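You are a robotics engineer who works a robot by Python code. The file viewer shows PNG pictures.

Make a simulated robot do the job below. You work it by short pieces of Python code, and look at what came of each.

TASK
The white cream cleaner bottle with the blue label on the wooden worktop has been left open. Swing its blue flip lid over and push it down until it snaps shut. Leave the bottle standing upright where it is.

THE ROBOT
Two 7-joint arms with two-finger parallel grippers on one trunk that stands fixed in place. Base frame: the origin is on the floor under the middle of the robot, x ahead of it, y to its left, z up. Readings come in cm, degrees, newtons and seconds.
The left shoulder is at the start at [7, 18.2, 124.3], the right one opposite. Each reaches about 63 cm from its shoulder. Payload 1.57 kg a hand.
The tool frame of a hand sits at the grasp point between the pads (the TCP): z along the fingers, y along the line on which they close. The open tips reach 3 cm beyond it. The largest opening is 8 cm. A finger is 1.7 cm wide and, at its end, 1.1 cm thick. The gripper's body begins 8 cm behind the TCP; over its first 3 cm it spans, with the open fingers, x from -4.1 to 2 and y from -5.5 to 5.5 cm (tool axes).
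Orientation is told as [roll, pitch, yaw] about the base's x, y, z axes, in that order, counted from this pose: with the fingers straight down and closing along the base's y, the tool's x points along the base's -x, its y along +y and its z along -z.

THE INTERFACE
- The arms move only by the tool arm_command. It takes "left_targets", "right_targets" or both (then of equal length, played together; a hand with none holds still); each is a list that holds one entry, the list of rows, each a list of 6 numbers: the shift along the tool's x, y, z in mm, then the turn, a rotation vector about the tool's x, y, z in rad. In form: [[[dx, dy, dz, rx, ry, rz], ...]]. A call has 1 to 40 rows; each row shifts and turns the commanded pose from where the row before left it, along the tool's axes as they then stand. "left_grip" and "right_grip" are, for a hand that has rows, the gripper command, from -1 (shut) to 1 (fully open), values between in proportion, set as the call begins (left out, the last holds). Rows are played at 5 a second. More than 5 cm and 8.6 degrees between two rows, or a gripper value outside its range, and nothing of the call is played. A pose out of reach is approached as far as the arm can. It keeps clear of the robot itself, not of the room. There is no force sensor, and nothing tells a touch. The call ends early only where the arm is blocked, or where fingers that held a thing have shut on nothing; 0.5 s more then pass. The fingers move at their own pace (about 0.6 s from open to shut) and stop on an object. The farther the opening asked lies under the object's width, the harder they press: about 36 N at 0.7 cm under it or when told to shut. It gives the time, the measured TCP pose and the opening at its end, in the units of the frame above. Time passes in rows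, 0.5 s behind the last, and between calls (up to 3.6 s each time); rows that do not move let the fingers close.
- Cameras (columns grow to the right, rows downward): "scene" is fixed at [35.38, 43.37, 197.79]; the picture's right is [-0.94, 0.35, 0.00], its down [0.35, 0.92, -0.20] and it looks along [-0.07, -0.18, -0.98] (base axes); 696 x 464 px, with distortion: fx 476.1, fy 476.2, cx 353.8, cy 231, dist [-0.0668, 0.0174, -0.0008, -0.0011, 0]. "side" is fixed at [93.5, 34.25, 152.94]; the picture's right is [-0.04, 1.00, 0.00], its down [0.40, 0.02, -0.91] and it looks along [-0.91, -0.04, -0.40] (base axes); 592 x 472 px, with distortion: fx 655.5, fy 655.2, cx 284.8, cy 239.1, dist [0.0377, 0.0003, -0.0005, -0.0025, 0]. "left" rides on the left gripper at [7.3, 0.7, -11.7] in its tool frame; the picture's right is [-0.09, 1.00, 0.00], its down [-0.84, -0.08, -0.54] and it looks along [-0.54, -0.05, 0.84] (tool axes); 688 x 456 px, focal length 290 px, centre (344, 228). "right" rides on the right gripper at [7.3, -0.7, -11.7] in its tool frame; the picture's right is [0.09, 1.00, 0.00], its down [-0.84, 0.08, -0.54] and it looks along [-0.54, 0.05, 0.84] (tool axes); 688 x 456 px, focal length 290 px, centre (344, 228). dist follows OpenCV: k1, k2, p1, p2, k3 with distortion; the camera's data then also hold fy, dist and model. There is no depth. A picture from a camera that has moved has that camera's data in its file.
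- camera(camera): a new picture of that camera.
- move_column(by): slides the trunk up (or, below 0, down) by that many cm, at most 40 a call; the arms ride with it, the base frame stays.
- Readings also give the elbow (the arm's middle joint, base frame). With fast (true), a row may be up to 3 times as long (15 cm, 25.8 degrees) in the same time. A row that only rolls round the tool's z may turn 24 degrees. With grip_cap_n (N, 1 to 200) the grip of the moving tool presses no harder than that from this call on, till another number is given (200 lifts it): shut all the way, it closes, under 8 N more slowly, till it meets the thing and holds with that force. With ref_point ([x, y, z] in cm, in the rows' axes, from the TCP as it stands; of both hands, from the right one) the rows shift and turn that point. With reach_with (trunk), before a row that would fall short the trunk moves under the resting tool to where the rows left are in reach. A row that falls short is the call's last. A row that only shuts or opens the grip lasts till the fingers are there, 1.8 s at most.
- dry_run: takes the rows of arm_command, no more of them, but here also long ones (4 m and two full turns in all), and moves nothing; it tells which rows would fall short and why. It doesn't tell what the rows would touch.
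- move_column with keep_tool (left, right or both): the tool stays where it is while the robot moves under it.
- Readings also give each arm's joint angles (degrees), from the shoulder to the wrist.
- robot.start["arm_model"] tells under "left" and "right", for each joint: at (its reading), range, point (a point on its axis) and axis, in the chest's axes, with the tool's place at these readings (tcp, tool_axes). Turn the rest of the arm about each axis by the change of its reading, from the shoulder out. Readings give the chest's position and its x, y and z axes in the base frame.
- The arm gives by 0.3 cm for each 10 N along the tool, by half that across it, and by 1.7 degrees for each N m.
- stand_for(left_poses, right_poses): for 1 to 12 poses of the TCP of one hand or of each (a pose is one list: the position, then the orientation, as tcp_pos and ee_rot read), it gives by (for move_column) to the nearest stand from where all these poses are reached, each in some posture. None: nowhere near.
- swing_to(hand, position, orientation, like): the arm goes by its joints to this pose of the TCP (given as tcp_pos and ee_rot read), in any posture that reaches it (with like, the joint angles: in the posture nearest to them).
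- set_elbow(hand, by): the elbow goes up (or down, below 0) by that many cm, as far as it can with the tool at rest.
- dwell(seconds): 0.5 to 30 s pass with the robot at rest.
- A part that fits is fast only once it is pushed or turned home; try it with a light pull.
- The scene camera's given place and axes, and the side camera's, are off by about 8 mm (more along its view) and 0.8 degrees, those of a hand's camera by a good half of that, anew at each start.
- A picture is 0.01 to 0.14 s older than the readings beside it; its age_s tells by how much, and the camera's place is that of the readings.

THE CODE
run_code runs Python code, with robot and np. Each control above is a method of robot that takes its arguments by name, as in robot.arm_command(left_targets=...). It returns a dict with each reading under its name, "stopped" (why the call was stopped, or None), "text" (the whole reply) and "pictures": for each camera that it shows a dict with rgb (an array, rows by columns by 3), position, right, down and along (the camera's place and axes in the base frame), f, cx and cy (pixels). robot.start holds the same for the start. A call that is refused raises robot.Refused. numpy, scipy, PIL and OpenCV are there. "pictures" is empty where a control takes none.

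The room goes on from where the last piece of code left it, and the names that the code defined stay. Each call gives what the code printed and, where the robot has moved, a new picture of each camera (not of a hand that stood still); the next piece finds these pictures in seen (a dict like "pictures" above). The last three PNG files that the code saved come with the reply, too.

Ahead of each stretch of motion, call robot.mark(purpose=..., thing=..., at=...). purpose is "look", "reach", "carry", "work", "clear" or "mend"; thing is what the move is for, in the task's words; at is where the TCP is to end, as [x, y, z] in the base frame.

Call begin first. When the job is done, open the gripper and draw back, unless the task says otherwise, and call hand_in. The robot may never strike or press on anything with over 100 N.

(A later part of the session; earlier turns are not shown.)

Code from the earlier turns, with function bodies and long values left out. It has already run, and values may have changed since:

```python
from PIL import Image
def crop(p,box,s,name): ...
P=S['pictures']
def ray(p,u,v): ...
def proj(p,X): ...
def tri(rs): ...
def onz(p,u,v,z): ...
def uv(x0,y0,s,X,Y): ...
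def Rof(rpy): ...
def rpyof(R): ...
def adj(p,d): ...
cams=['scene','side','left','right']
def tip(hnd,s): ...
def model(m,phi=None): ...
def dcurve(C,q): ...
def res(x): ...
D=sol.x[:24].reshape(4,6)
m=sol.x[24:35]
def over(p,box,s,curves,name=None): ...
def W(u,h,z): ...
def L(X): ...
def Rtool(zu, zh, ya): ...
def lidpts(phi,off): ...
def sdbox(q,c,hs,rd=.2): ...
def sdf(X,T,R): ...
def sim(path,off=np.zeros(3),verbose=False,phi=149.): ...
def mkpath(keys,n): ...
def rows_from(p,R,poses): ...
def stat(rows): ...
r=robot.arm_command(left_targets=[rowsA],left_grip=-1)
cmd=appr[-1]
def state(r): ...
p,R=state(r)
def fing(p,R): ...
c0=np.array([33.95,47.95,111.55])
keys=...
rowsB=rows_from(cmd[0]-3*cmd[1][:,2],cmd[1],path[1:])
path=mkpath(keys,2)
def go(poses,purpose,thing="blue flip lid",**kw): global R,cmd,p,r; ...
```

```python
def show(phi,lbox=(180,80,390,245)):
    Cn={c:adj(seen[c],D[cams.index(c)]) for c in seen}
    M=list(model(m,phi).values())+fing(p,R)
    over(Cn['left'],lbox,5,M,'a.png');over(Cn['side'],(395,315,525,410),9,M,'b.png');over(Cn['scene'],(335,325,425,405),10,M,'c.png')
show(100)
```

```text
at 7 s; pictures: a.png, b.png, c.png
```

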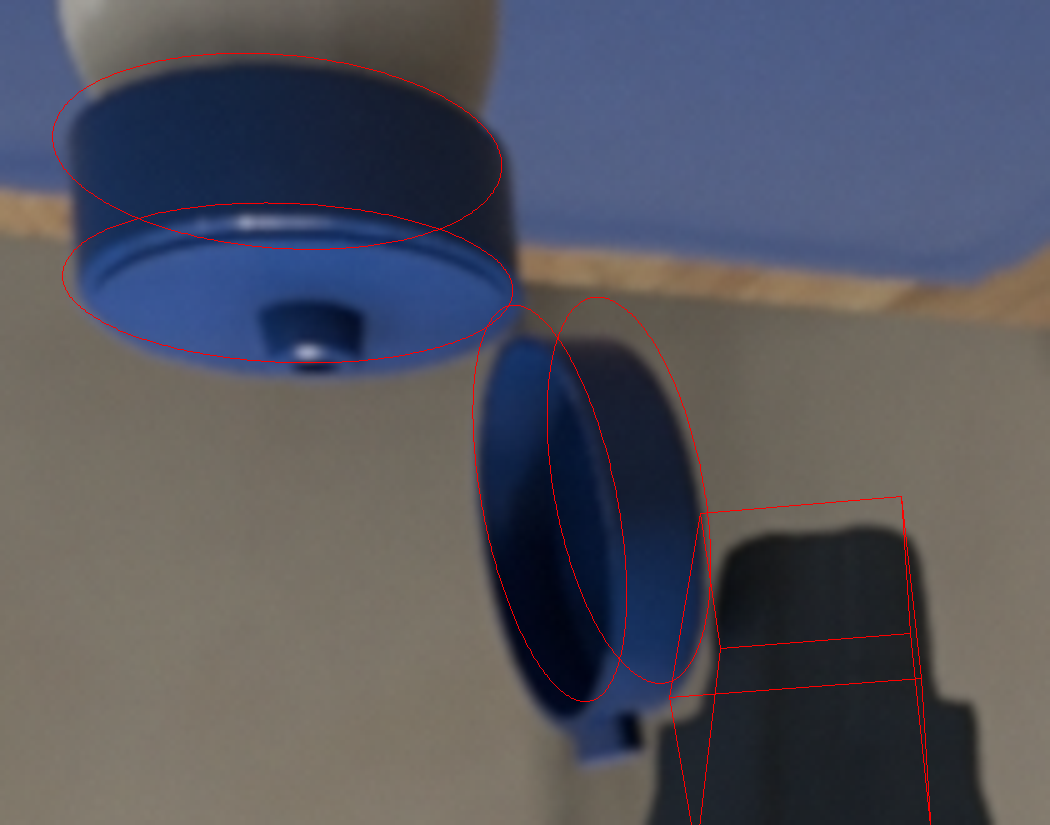

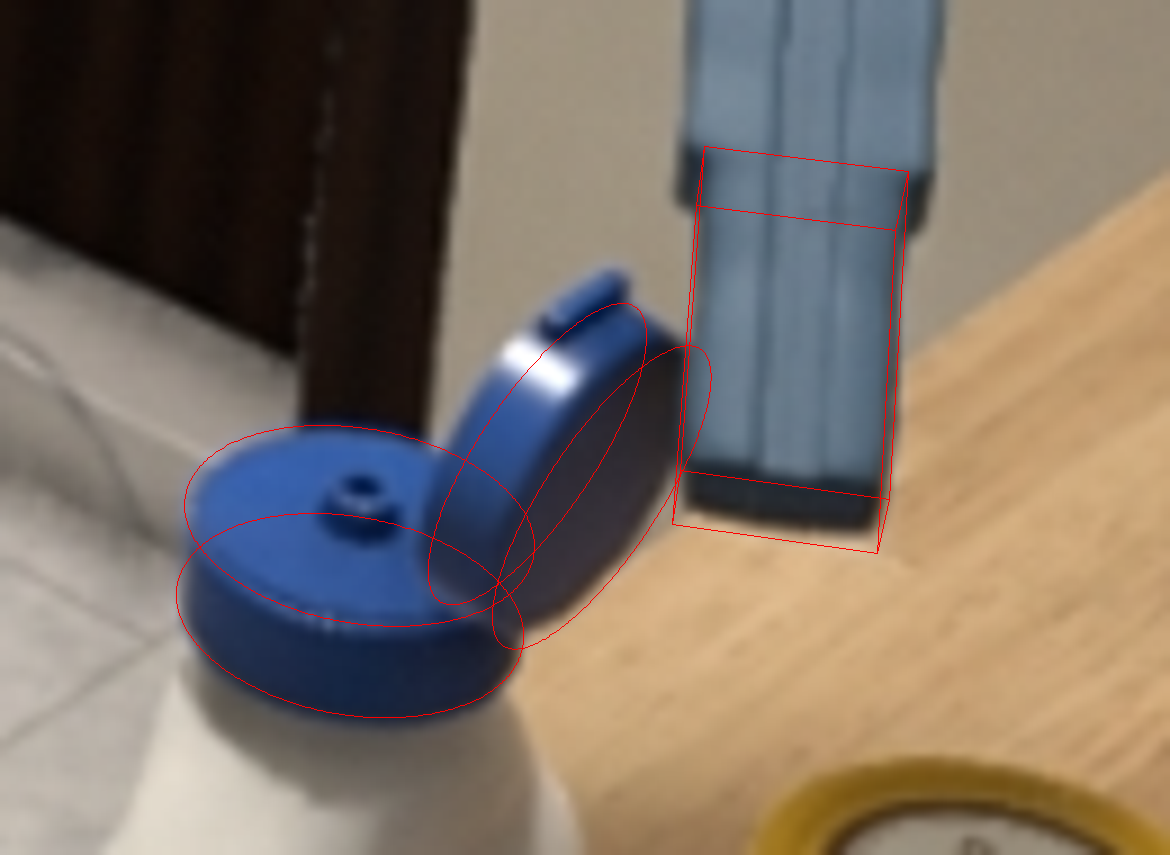

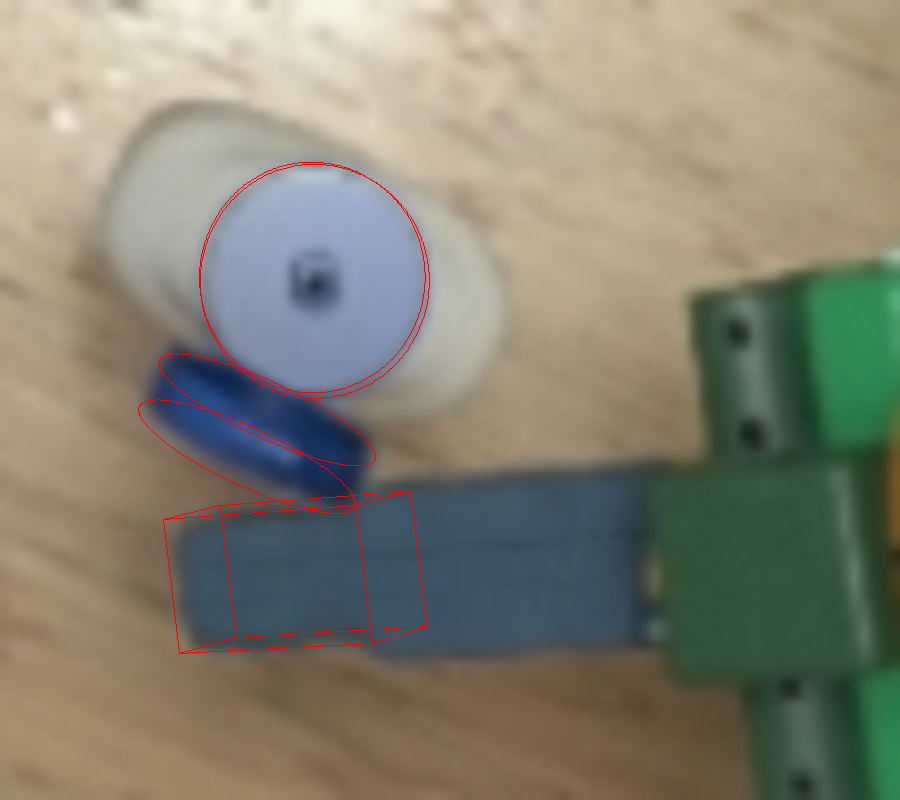

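```python
go(path[13:],"work")
show(12,(230,90,440,250))
```

```text
16 mm [6. 5. 5. 5. 4. 4. 4. 4. 4. 3. 3. 3. 3. 3. 2. 2.] deg [2.8 2.9 2.9 3.1 3.6 3.9 4.  4.  4.1 4.  3.8 3.5 3.3 3.3 3.3 3.3]
time_s: 10.6
left_tcp_pos: [33.6, 47.59, 116.4]
left_ee_rot: [9.8, -5.0, -44.8]
left_opening: 0.0
left_joint angles: [129.4, 17.4, 103.1, 63.9, 54.7, 80.7, 59.2]
left_elbow: [22.78, 26.64, 136.65]
right_tcp_pos: [22.55, 4.42, 130.5]
right_ee_rot: [-0.2, 0.1, 0.0]
right_opening: 7.99
right_joint angles: [142.2, -7.2, -75.4, 61.4, -43.1, 115.2, -93.1]
right_elbow: [19.83, -13.38, 141.46]
left joints allow a turn about the tool's z of: [260.0, -120.0]
trunk travel left (down, up): [-88.0, 6.0]
chest position: [0.3, 0.3, 124.21]
chest axes: [[1.0, 0.0, -0.0021], [0.0, 1.0, -0.0021], [0.0021, 0.0021, 1.0]]
tip [0.01 0.26 1.91] cmd [0.15 0.25 1.7 ] rot err [-0.   -0.36  0.04]
at 11 s; pictures: scene, left, side, a.png, b.png, c.png
```

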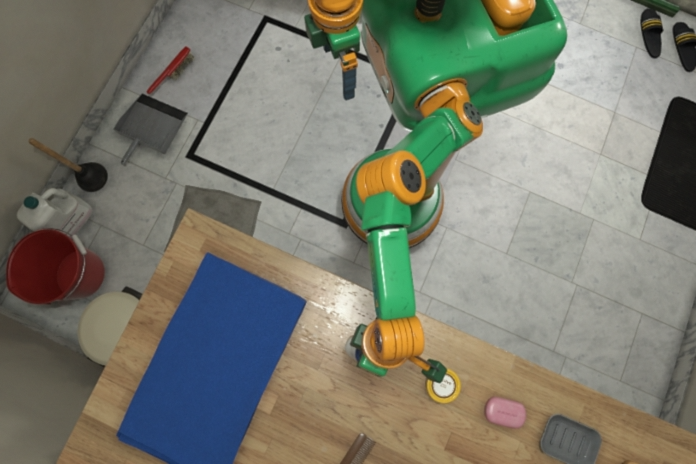

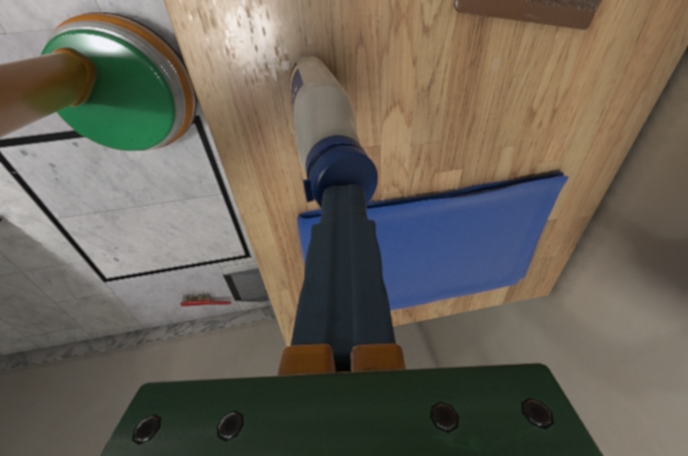

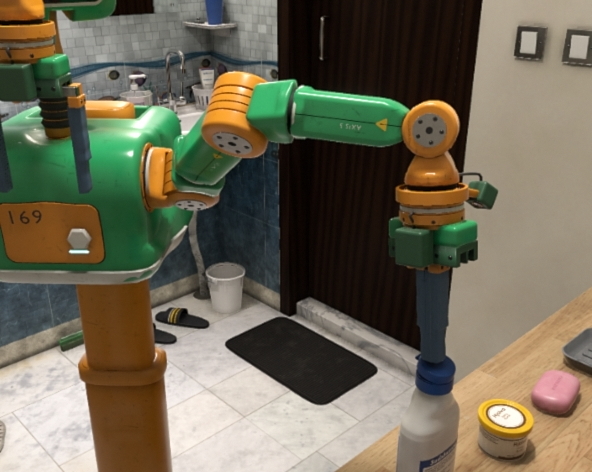

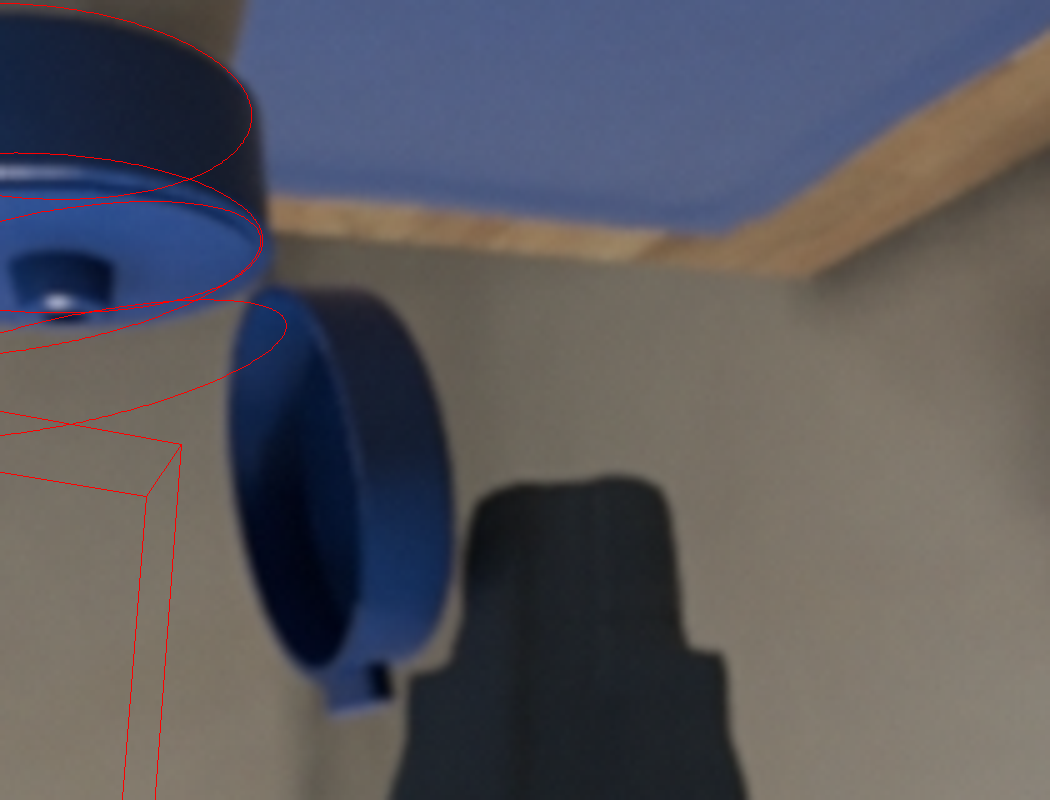

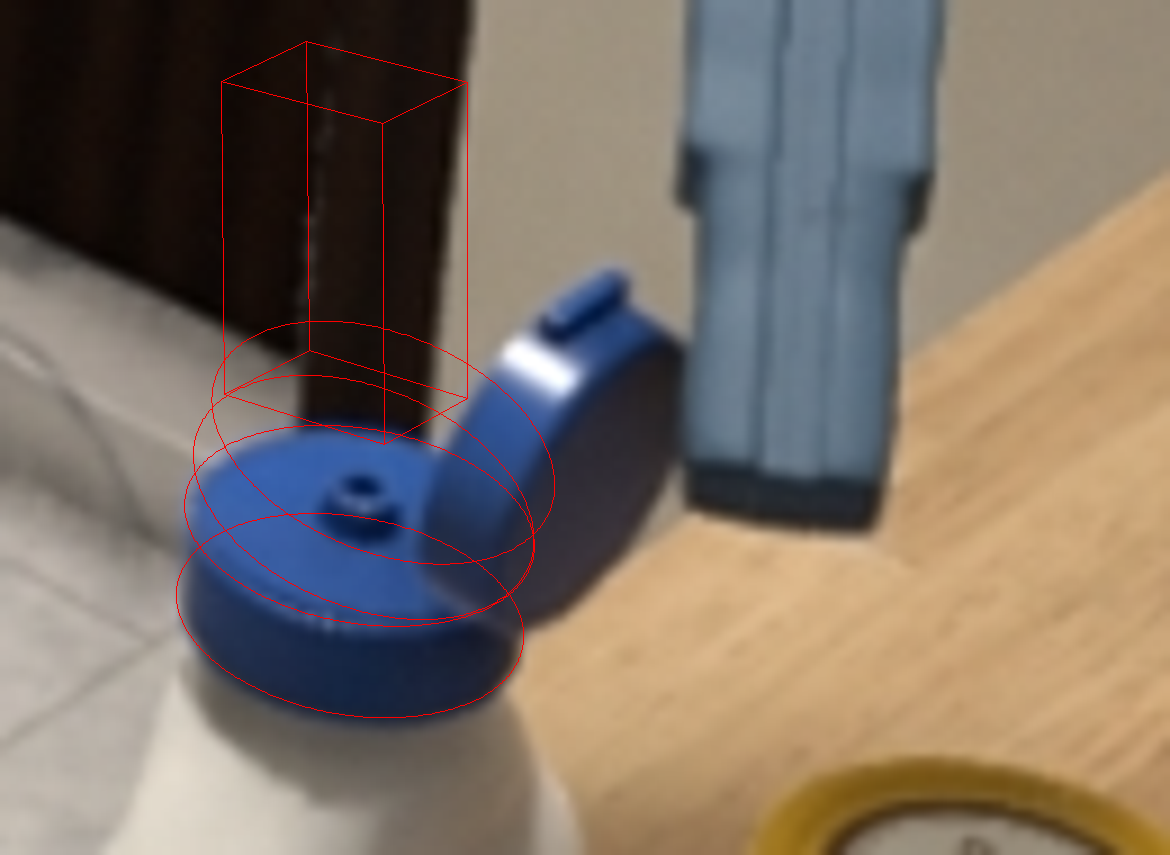

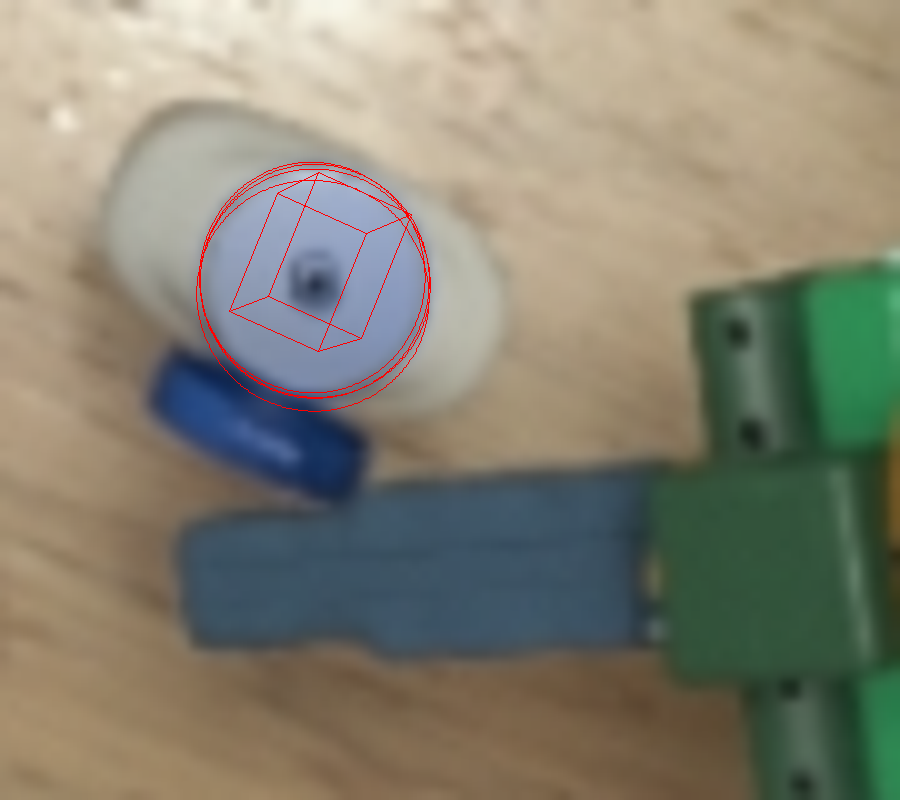

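```python
P2=dict(seen);P2['right']=robot.camera(camera='right')['pictures']['right']
crop(P2['left'],(270,45,410,225),6,'a.png');crop(P2['side'],(395,315,525,410),9,'b.png');crop(P2['right'],(608,215,688,295),11,'c.png')
```

```text
at 11 s; pictures: a.png, b.png, c.png
```

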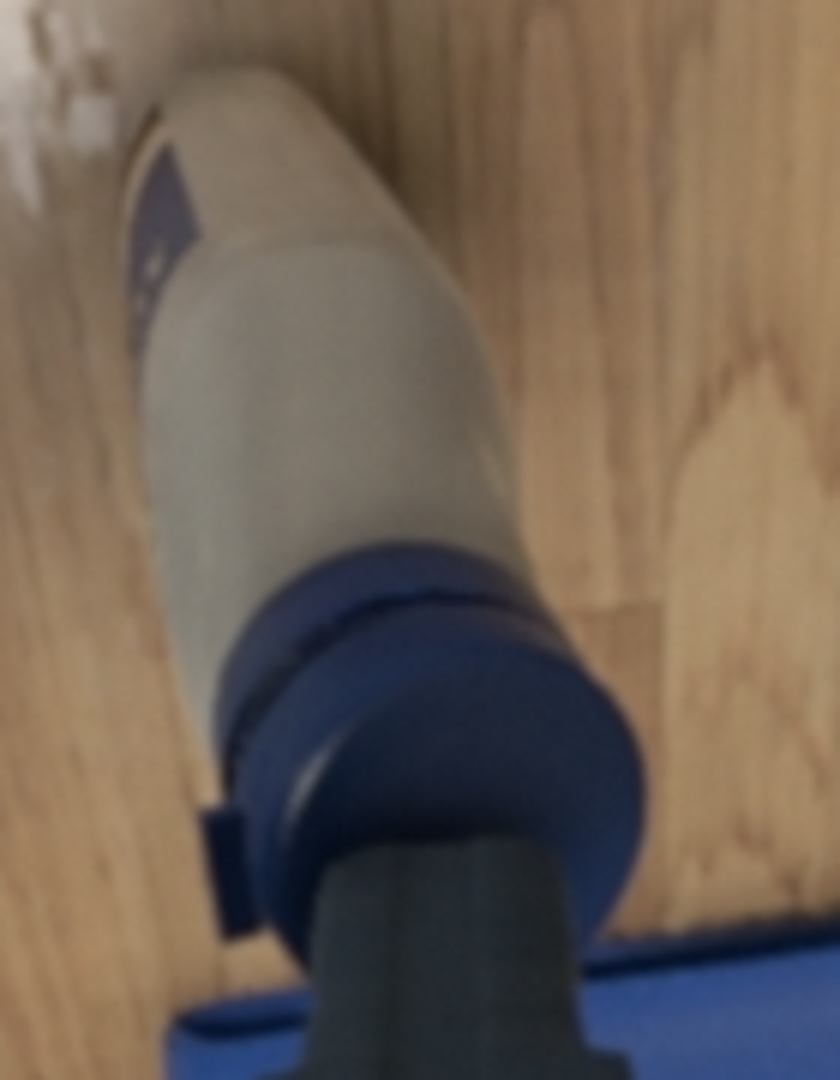

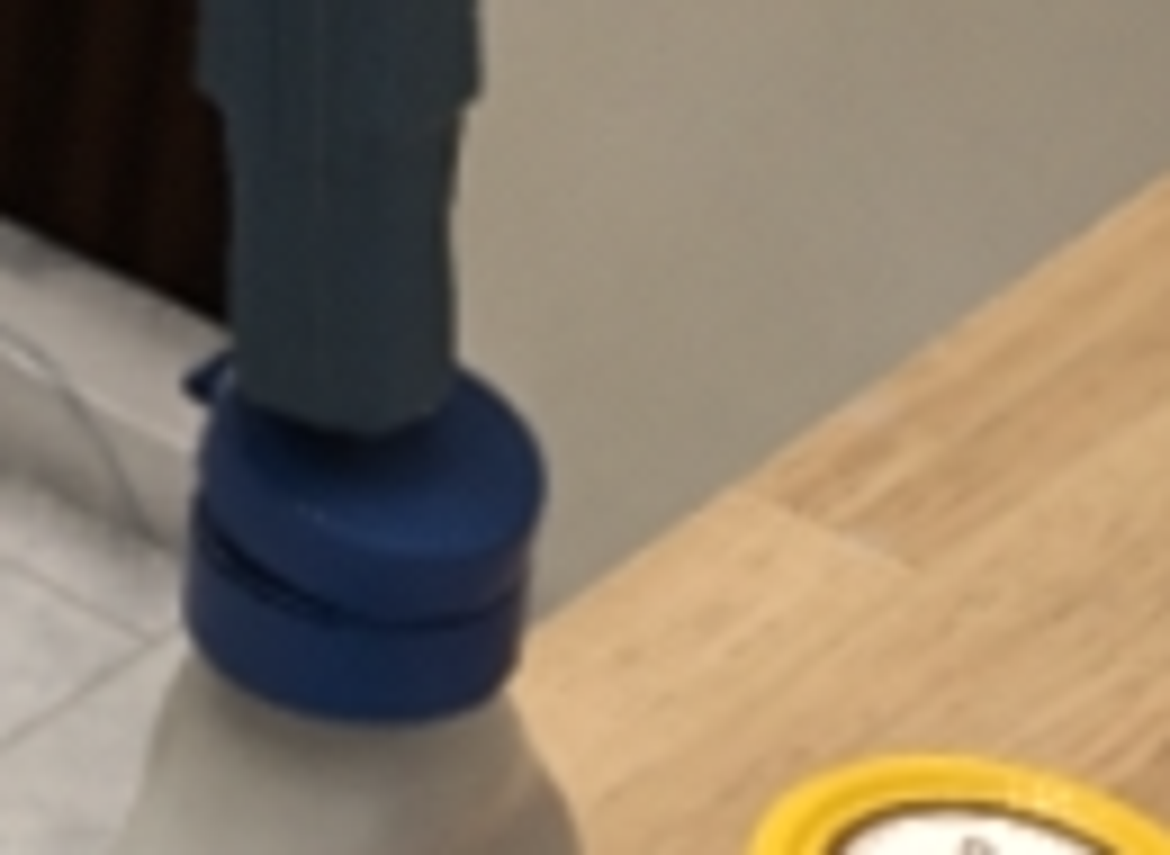

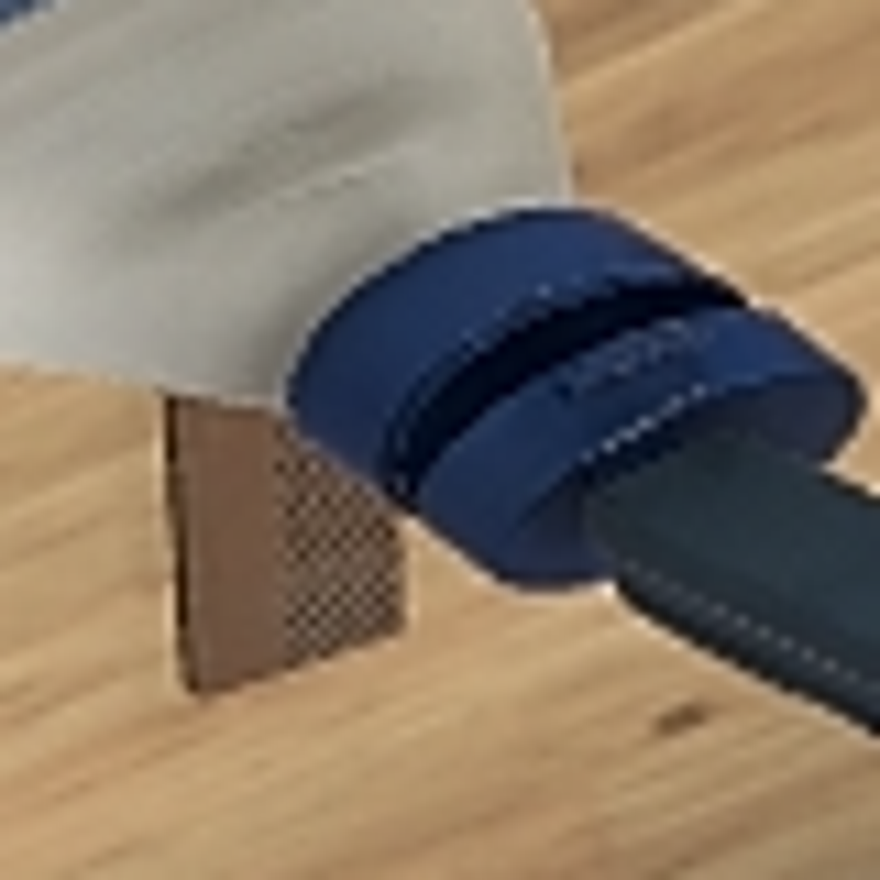

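```python
Rp=cmd[1]
go([(W(u,.25,z),Rp) for u,z in [(.07,1.42),(0,1.15),(-.03,.92),(-.05,.7),(-.05,.52),(-.05,.4)]],"work")
Q={c:robot.camera(camera=c)['pictures'][c] for c in('left','side','right')}
crop(Q['left'],(270,45,410,225),6,'a.png');crop(Q['side'],(395,315,525,410),9,'b.png');crop(Q['right'],(608,215,688,295),11,'c.png')
```

```text
6 mm [3. 3. 2. 2. 2. 1.] deg [0. 0. 0. 0. 0. 0.]
time_s: 11.8
left_tcp_pos: [33.44, 47.3, 115.56]
left_ee_rot: [10.0, -4.9, -44.7]
left_opening: 0.0
left_joint angles: [128.6, 16.8, 103.8, 66.6, 55.6, 78.7, 57.7]
left_elbow: [23.05, 26.74, 136.61]
right_tcp_pos: [22.32, 4.18, 130.67]
right_ee_rot: [-0.1, 0.1, 0.0]
right_opening: 7.99
right_joint angles: [142.1, -7.4, -75.5, 61.2, -43.2, 115.2, -93.3]
right_elbow: [19.59, -13.19, 141.62]
left joints allow a turn about the tool's z of: [260.0, -120.0]
trunk travel left (down, up): [-88.0, 6.0]
chest position: [0.14, 0.12, 124.24]
chest axes: [[1.0, 0.0, -0.0008], [0.0, 1.0, -0.0004], [0.0008, 0.0004, 1.0]]
tip [-0.3   0.35  1.07] cmd [-0.05  0.25  0.4 ] rot err [-0.21 -0.24 -0.04]
at 12 s; pictures: scene, left, side, a.png, b.png, c.png
```

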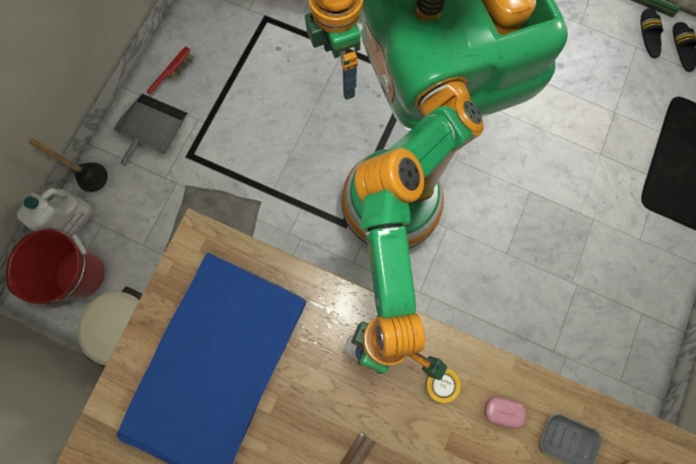

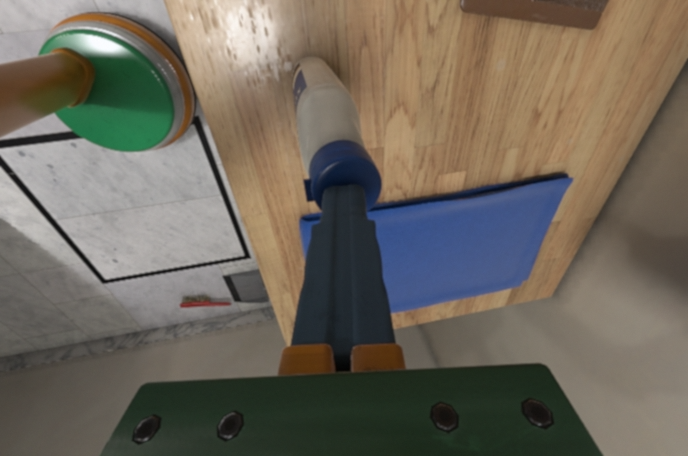

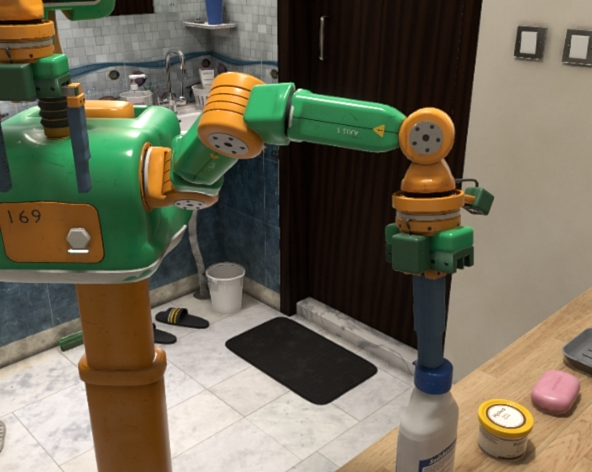

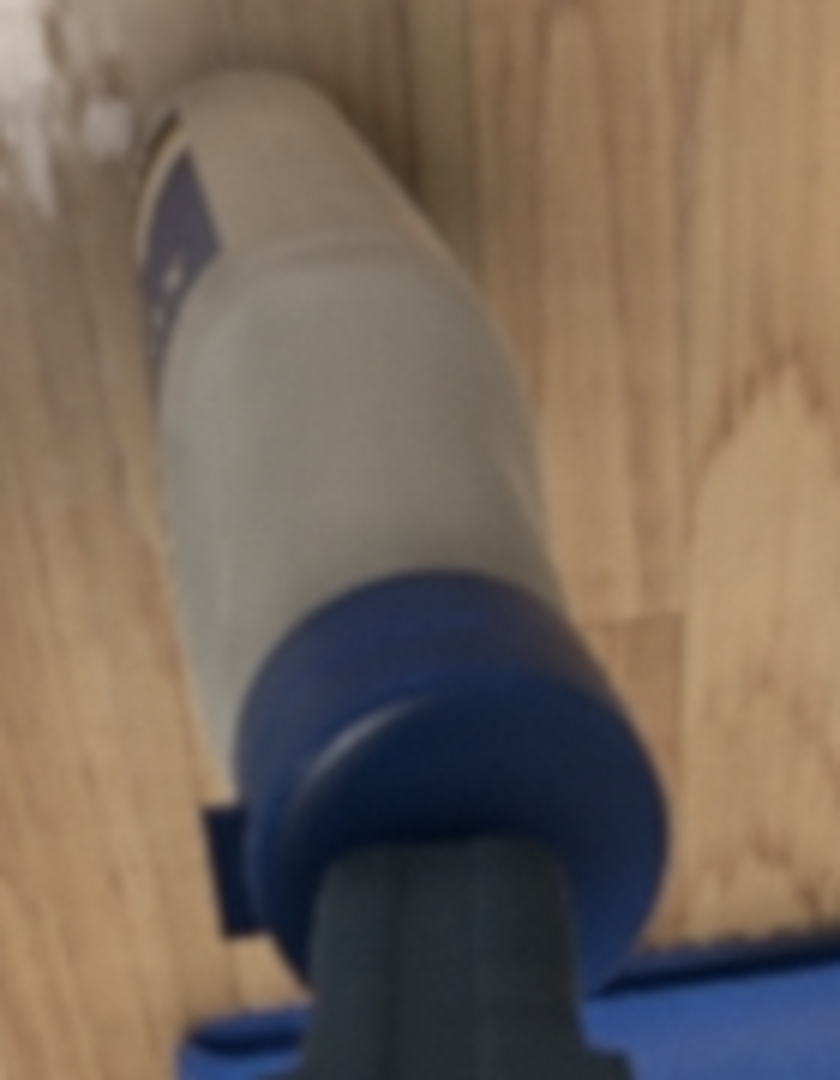

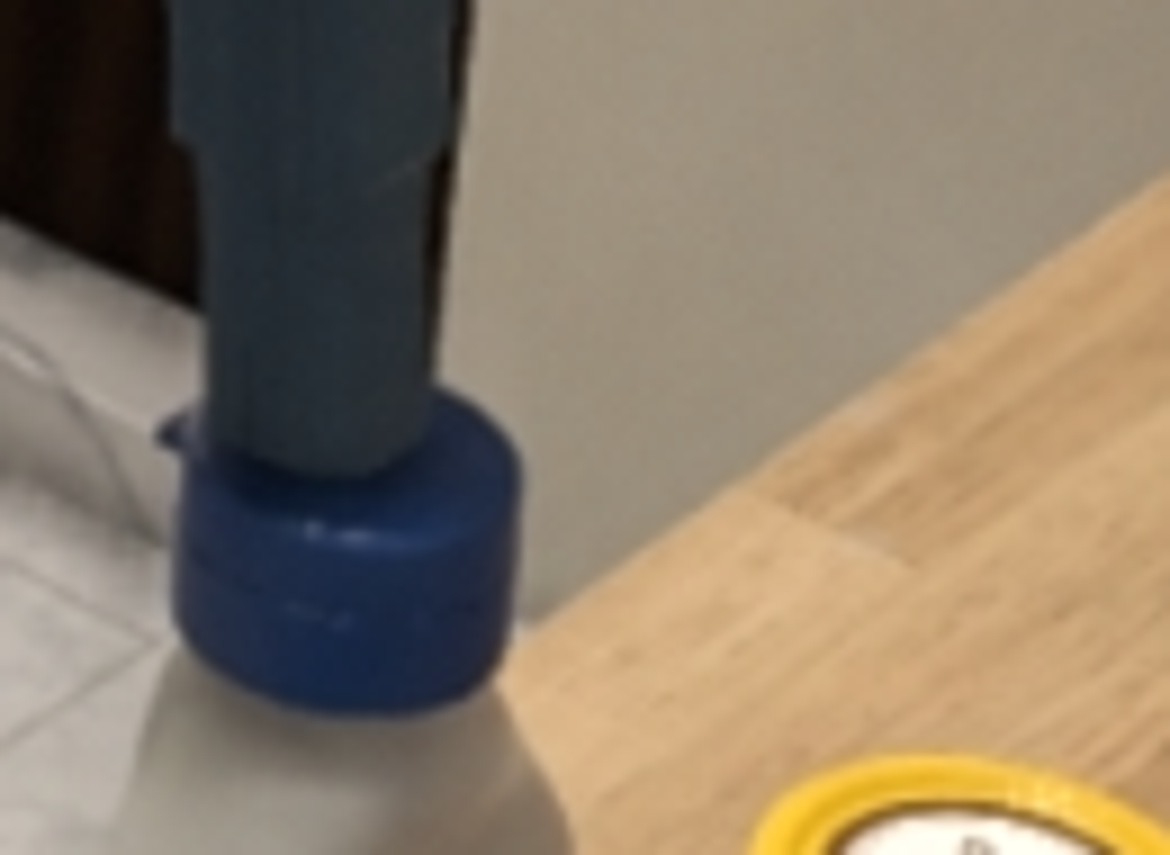

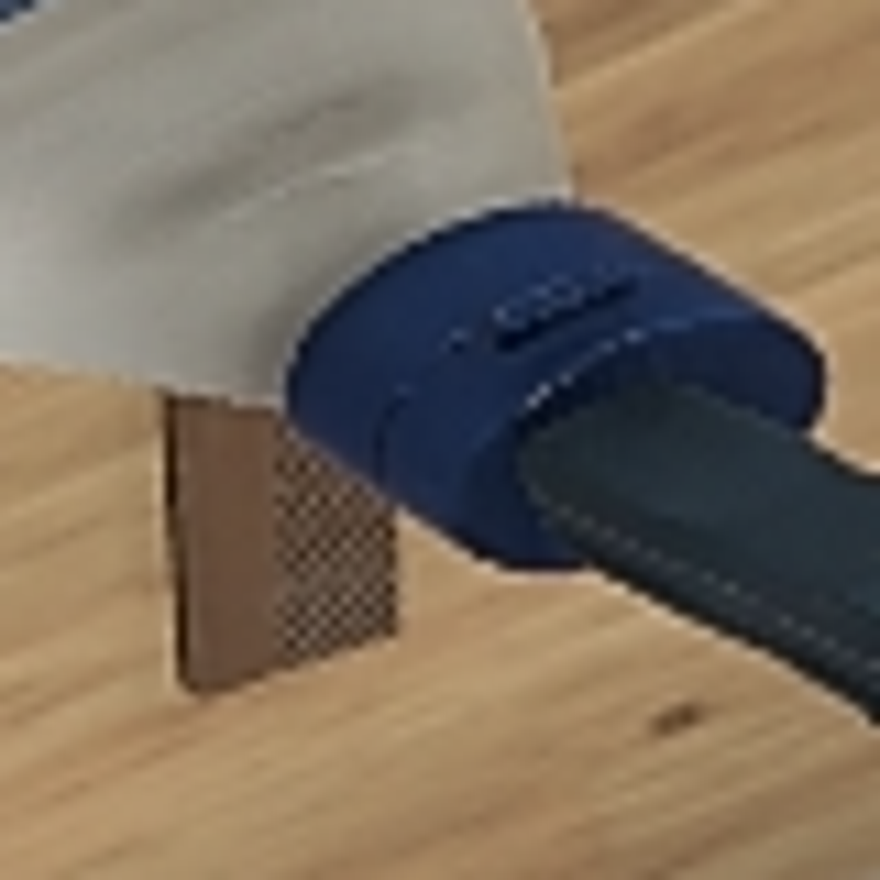

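```python
go([(W(u,.25,z),Rp) for u,z in [(-.03,.7),(0,1.2),(-.05,2.2),(-.3,3.5),(-.6,4.5)]],"clear")
Q={c:robot.camera(camera=c)['pictures'][c] for c in('left','side','right')}
crop(Q['left'],(270,45,410,225),6,'a.png');crop(Q['side'],(395,315,525,410),9,'b.png');crop(Q['right'],(608,215,688,295),11,'c.png')
```

```text
5 mm [ 3.  5. 10. 13. 10.] deg [0. 0. 0. 0. 0.]
time_s: 13.4
left_tcp_pos: [33.16, 47.01, 119.01]
left_ee_rot: [9.9, -4.9, -44.8]
left_opening: 0.0
left_joint angles: [132.4, 16.3, 100.0, 61.9, 53.3, 85.4, 60.4]
left_elbow: [22.09, 26.25, 137.7]
right_tcp_pos: [22.51, 4.43, 130.57]
right_ee_rot: [-0.2, 0.1, 0.0]
right_opening: 7.99
right_joint angles: [142.2, -7.2, -75.4, 61.4, -43.1, 115.2, -93.2]
right_elbow: [19.6, -13.14, 141.74]
left joints allow a turn about the tool's z of: [260.0, -110.0]
trunk travel left (down, up): [-88.0, 6.0]
chest position: [0.35, 0.29, 124.19]
chest axes: [[1.0, 0.0, -0.0022], [0.0, 1.0, -0.0023], [0.0022, 0.0023, 1.0]]
tip [-0.71  0.35  4.52] cmd [-0.6   0.25  4.5 ] rot err [-0.1  -0.26  0.06]
at 13 s; pictures: scene, left, side, a.png, b.png, c.png
```

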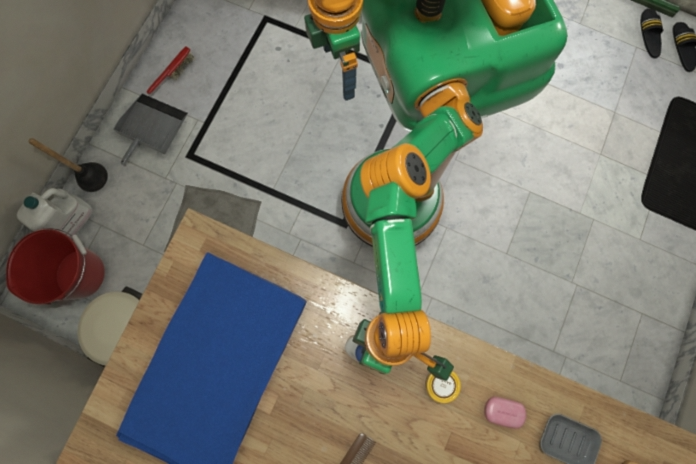

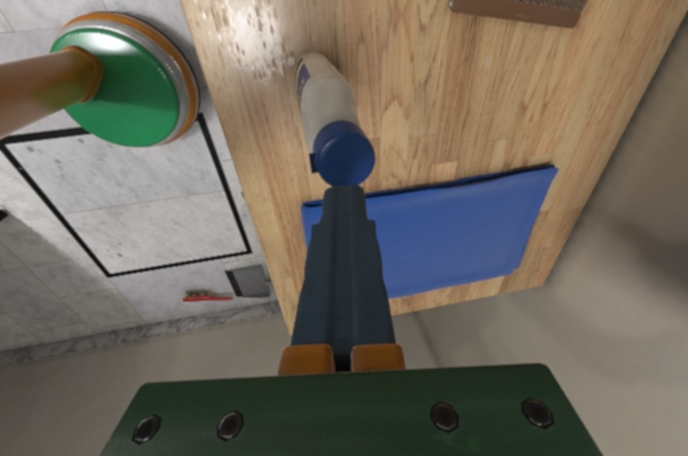

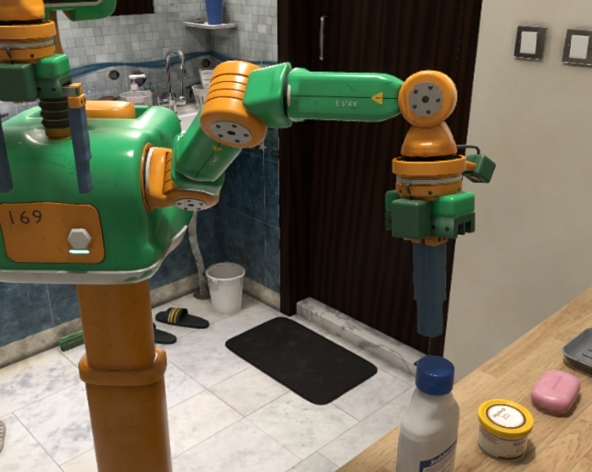

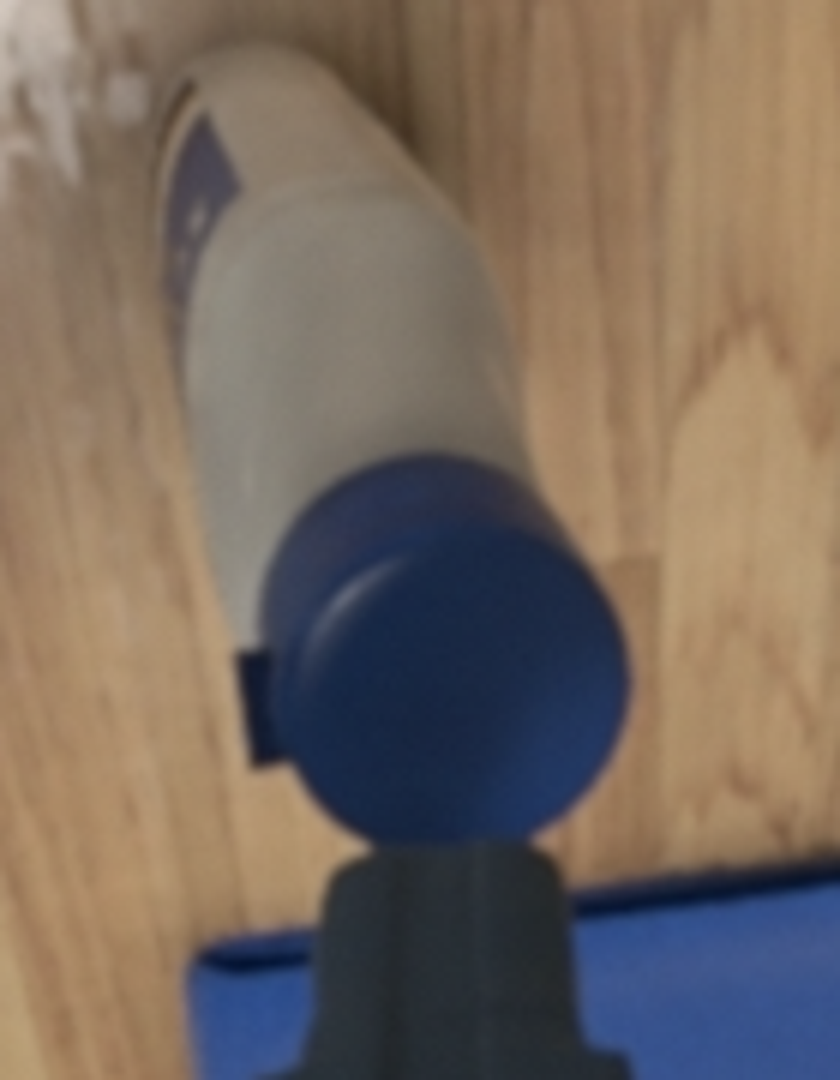

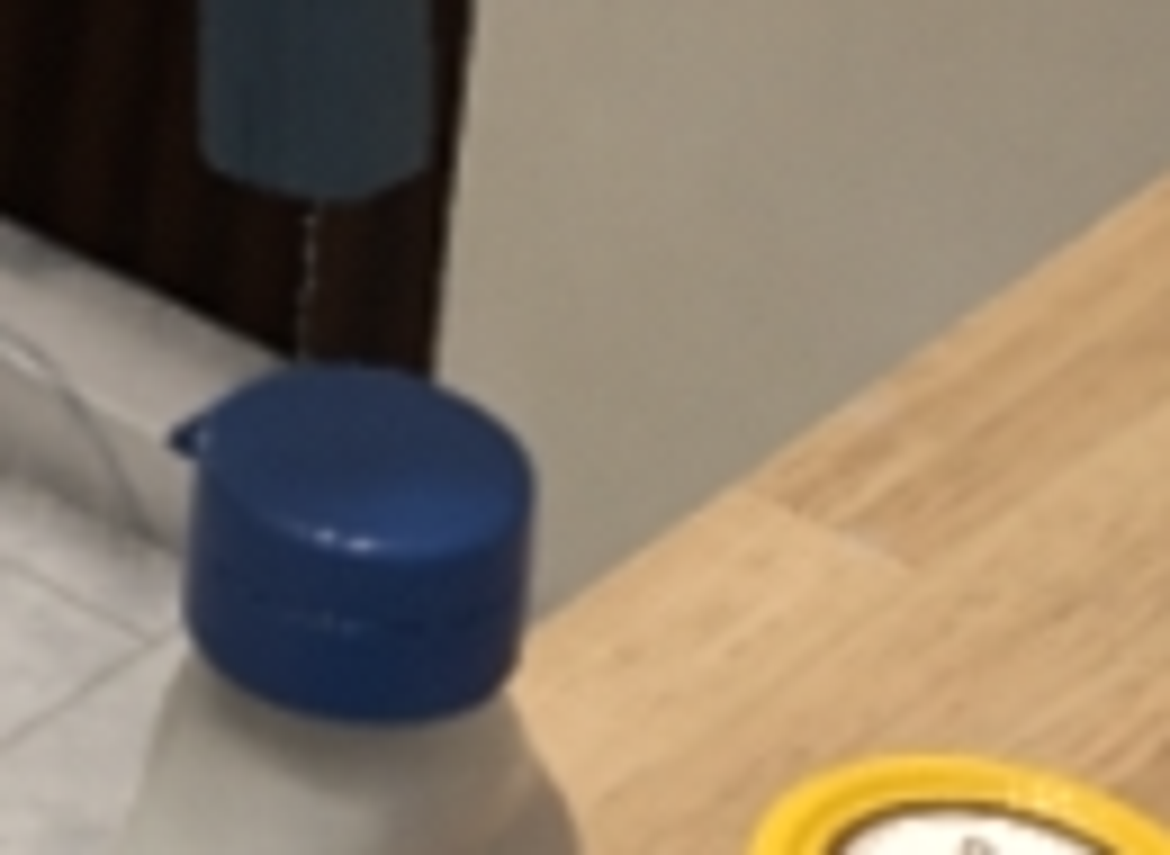

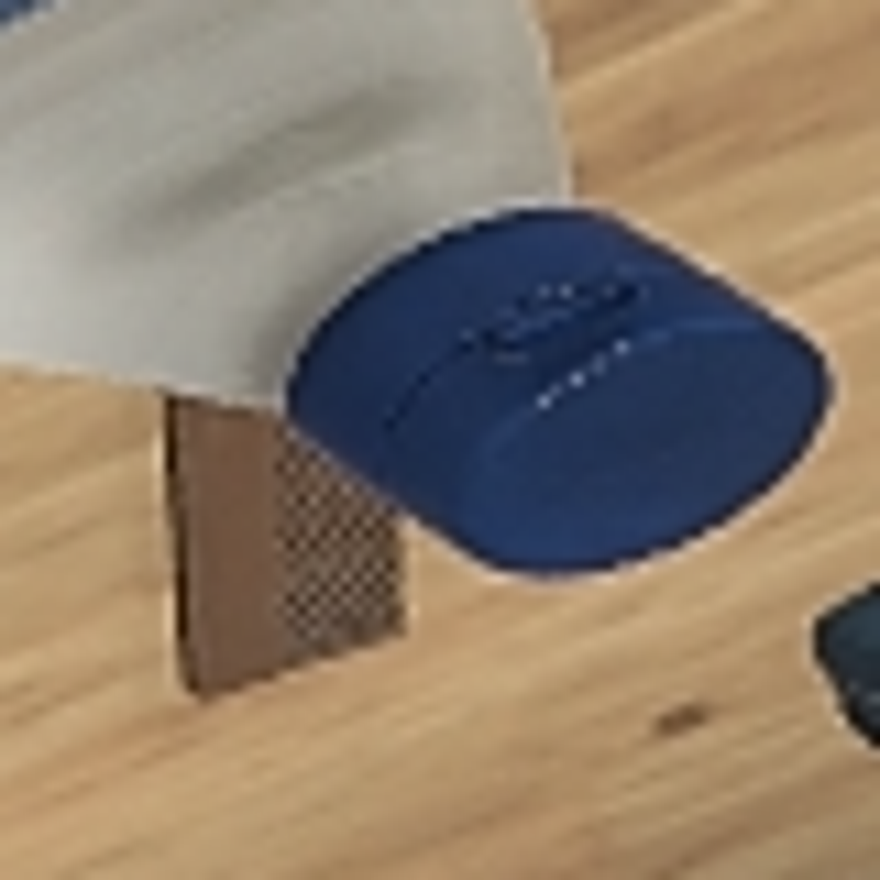

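```python
N=7;t=np.arange(1,N+1)/N;s=.7*(3*t*t-2*t**3)+.3*t
B=np.array([cmd[0],W(-3,-.5,8.5),W(-13,-4,10)])
back=[((1-a)**2*B[0]+2*a*(1-a)*B[1]+a*a*B[2],Rp) for a in s]
d=robot.dry_run(left_targets=[rows_from(cmd[0]-3*Rp[:,2],Rp,back)])['text'];print(d)
if 'every row is in reach' in d:
    go(back,"clear",thing="cream cleaner bottle",left_grip=1)
Q={c:robot.camera(camera=c)['pictures'][c] for c in('scene','side','right')}
def pair(c,box,s,name):
    a=crop(P[c],box,s,name);b=crop(Q[c],box,s,name);im=Image.new('RGB',(a.width*2,a.height));im.paste(a,(0,0));im.paste(b,(a.width,0));im.save(name)
pair('scene',(325,320,405,400),7,'a.png');pair('side',(390,345,510,472),5,'b.png');pair('right',(530,160,688,300),4,'c.png')
```

```text
every row is in reach
7 mm [ 8. 15. 22. 27. 30. 27. 17.] deg [0. 0. 0. 0. 0. 0. 0.]
time_s: 15.2
left_tcp_pos: [21.41, 41.28, 124.49]
left_ee_rot: [9.9, -4.9, -44.8]
left_opening: 7.93
left_joint angles: [150.3, -2.7, 86.5, 95.1, 40.2, 86.7, 41.2]
left_elbow: [17.42, 19.19, 143.31]
right_tcp_pos: [22.5, 4.4, 130.55]
right_ee_rot: [-0.2, 0.1, 0.0]
right_opening: 7.99
right_joint angles: [142.0, -7.3, -75.5, 61.4, -43.3, 115.1, -93.3]
right_elbow: [19.6, -13.14, 141.74]
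left joints allow a turn about the tool's z of: [230.0, -150.0]
trunk travel left (down, up): [-88.0, 6.0]
chest position: [0.13, 0.14, 124.34]
chest axes: [[1.0, 0.0, -0.0014], [0.0, 1.0, -0.0016], [0.0014, 0.0016, 1.0]]
tip [-13.05  -3.97  10.  ] cmd [-13.  -4.  10.] rot err [-0.1  -0.26  0.06]
at 15 s; pictures: scene, left, side, a.png, b.png, c.png
```

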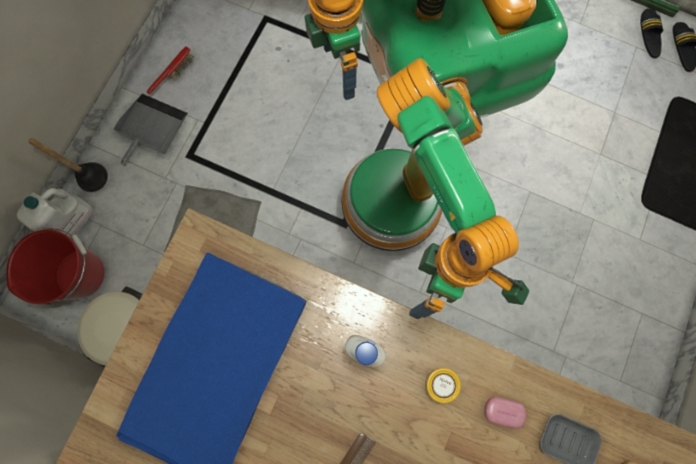

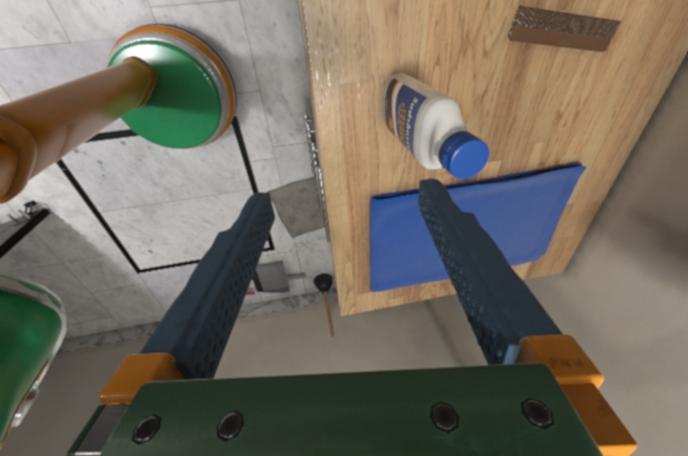

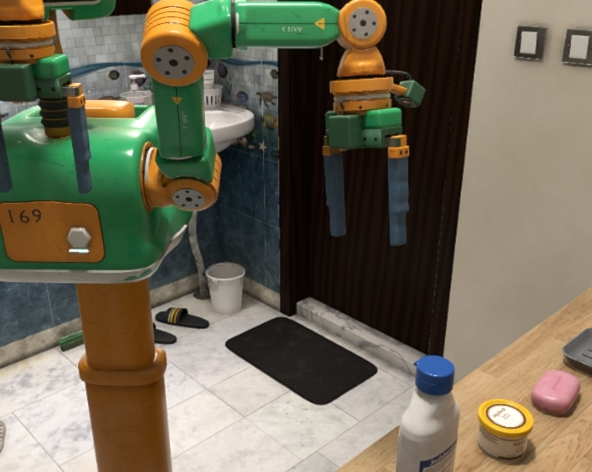

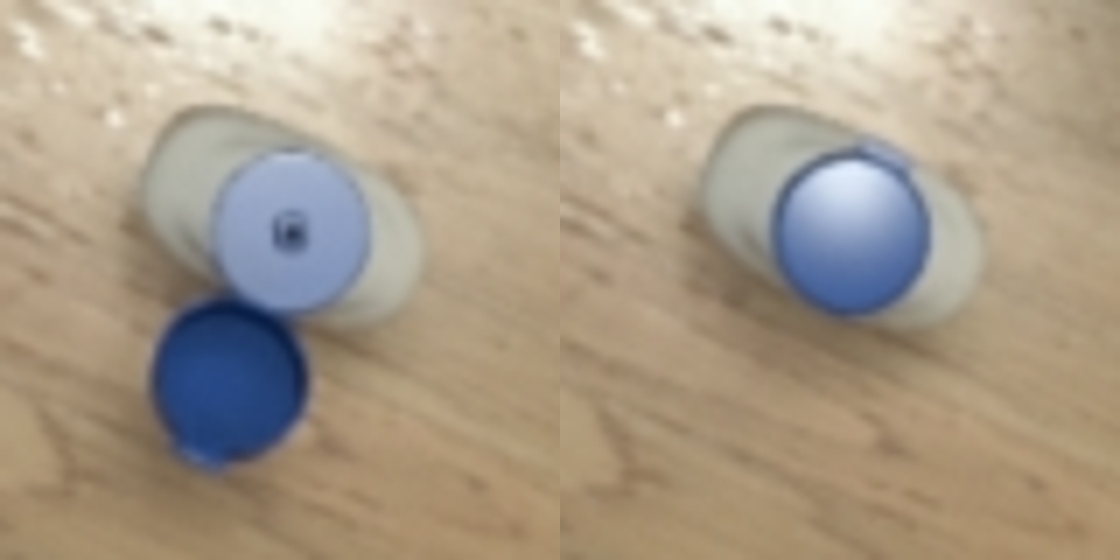

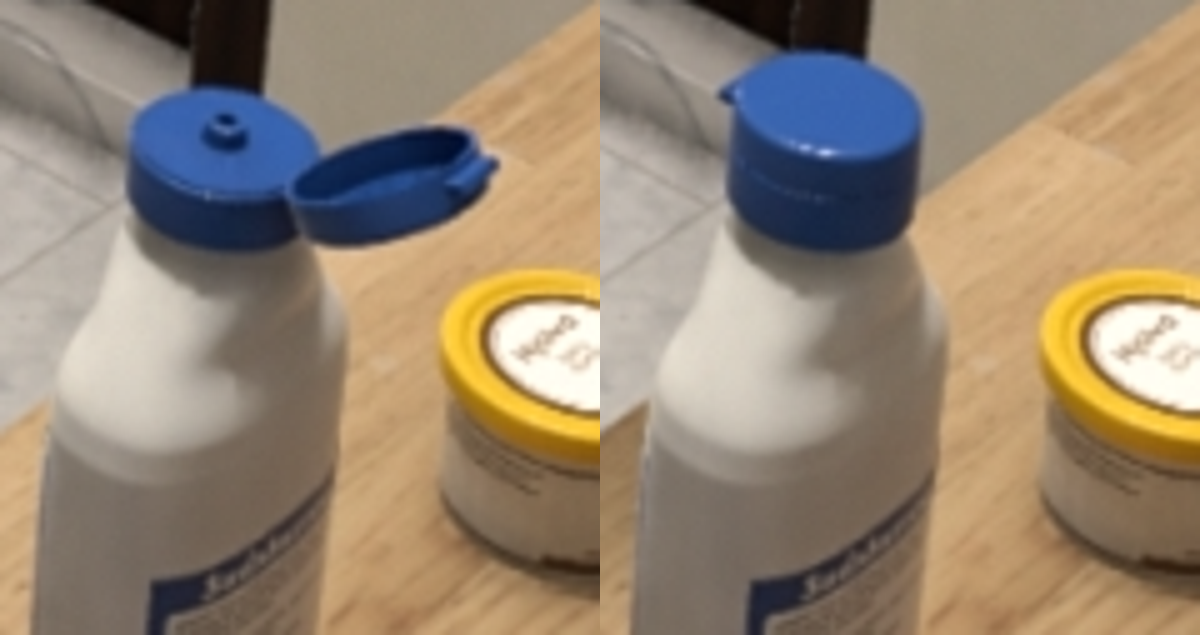

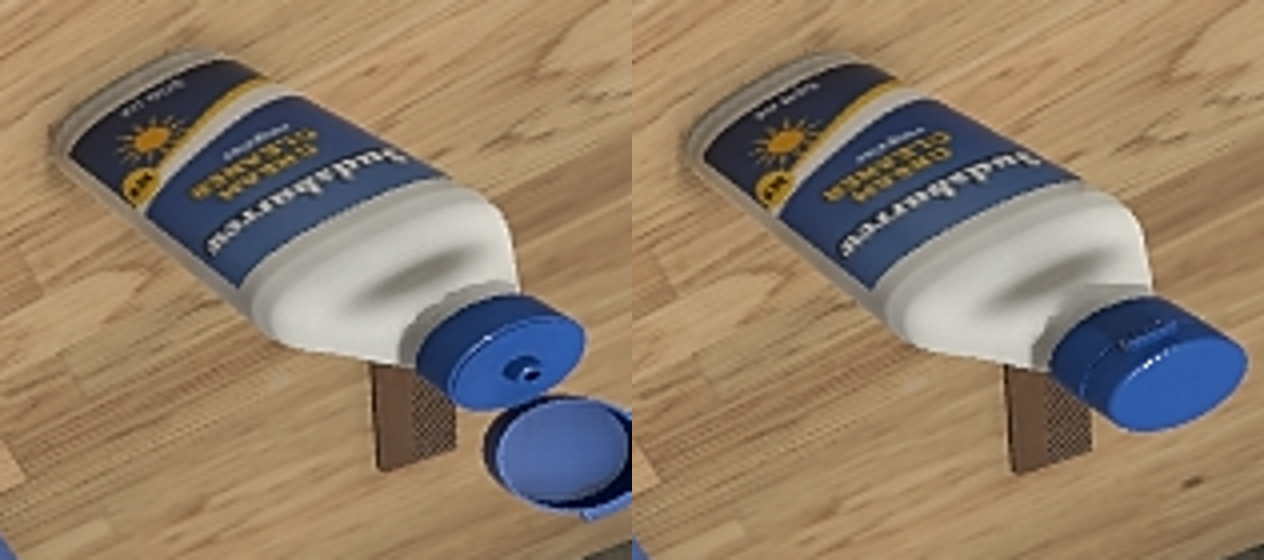

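Request:
hand_in()

```text
Handed in.
```

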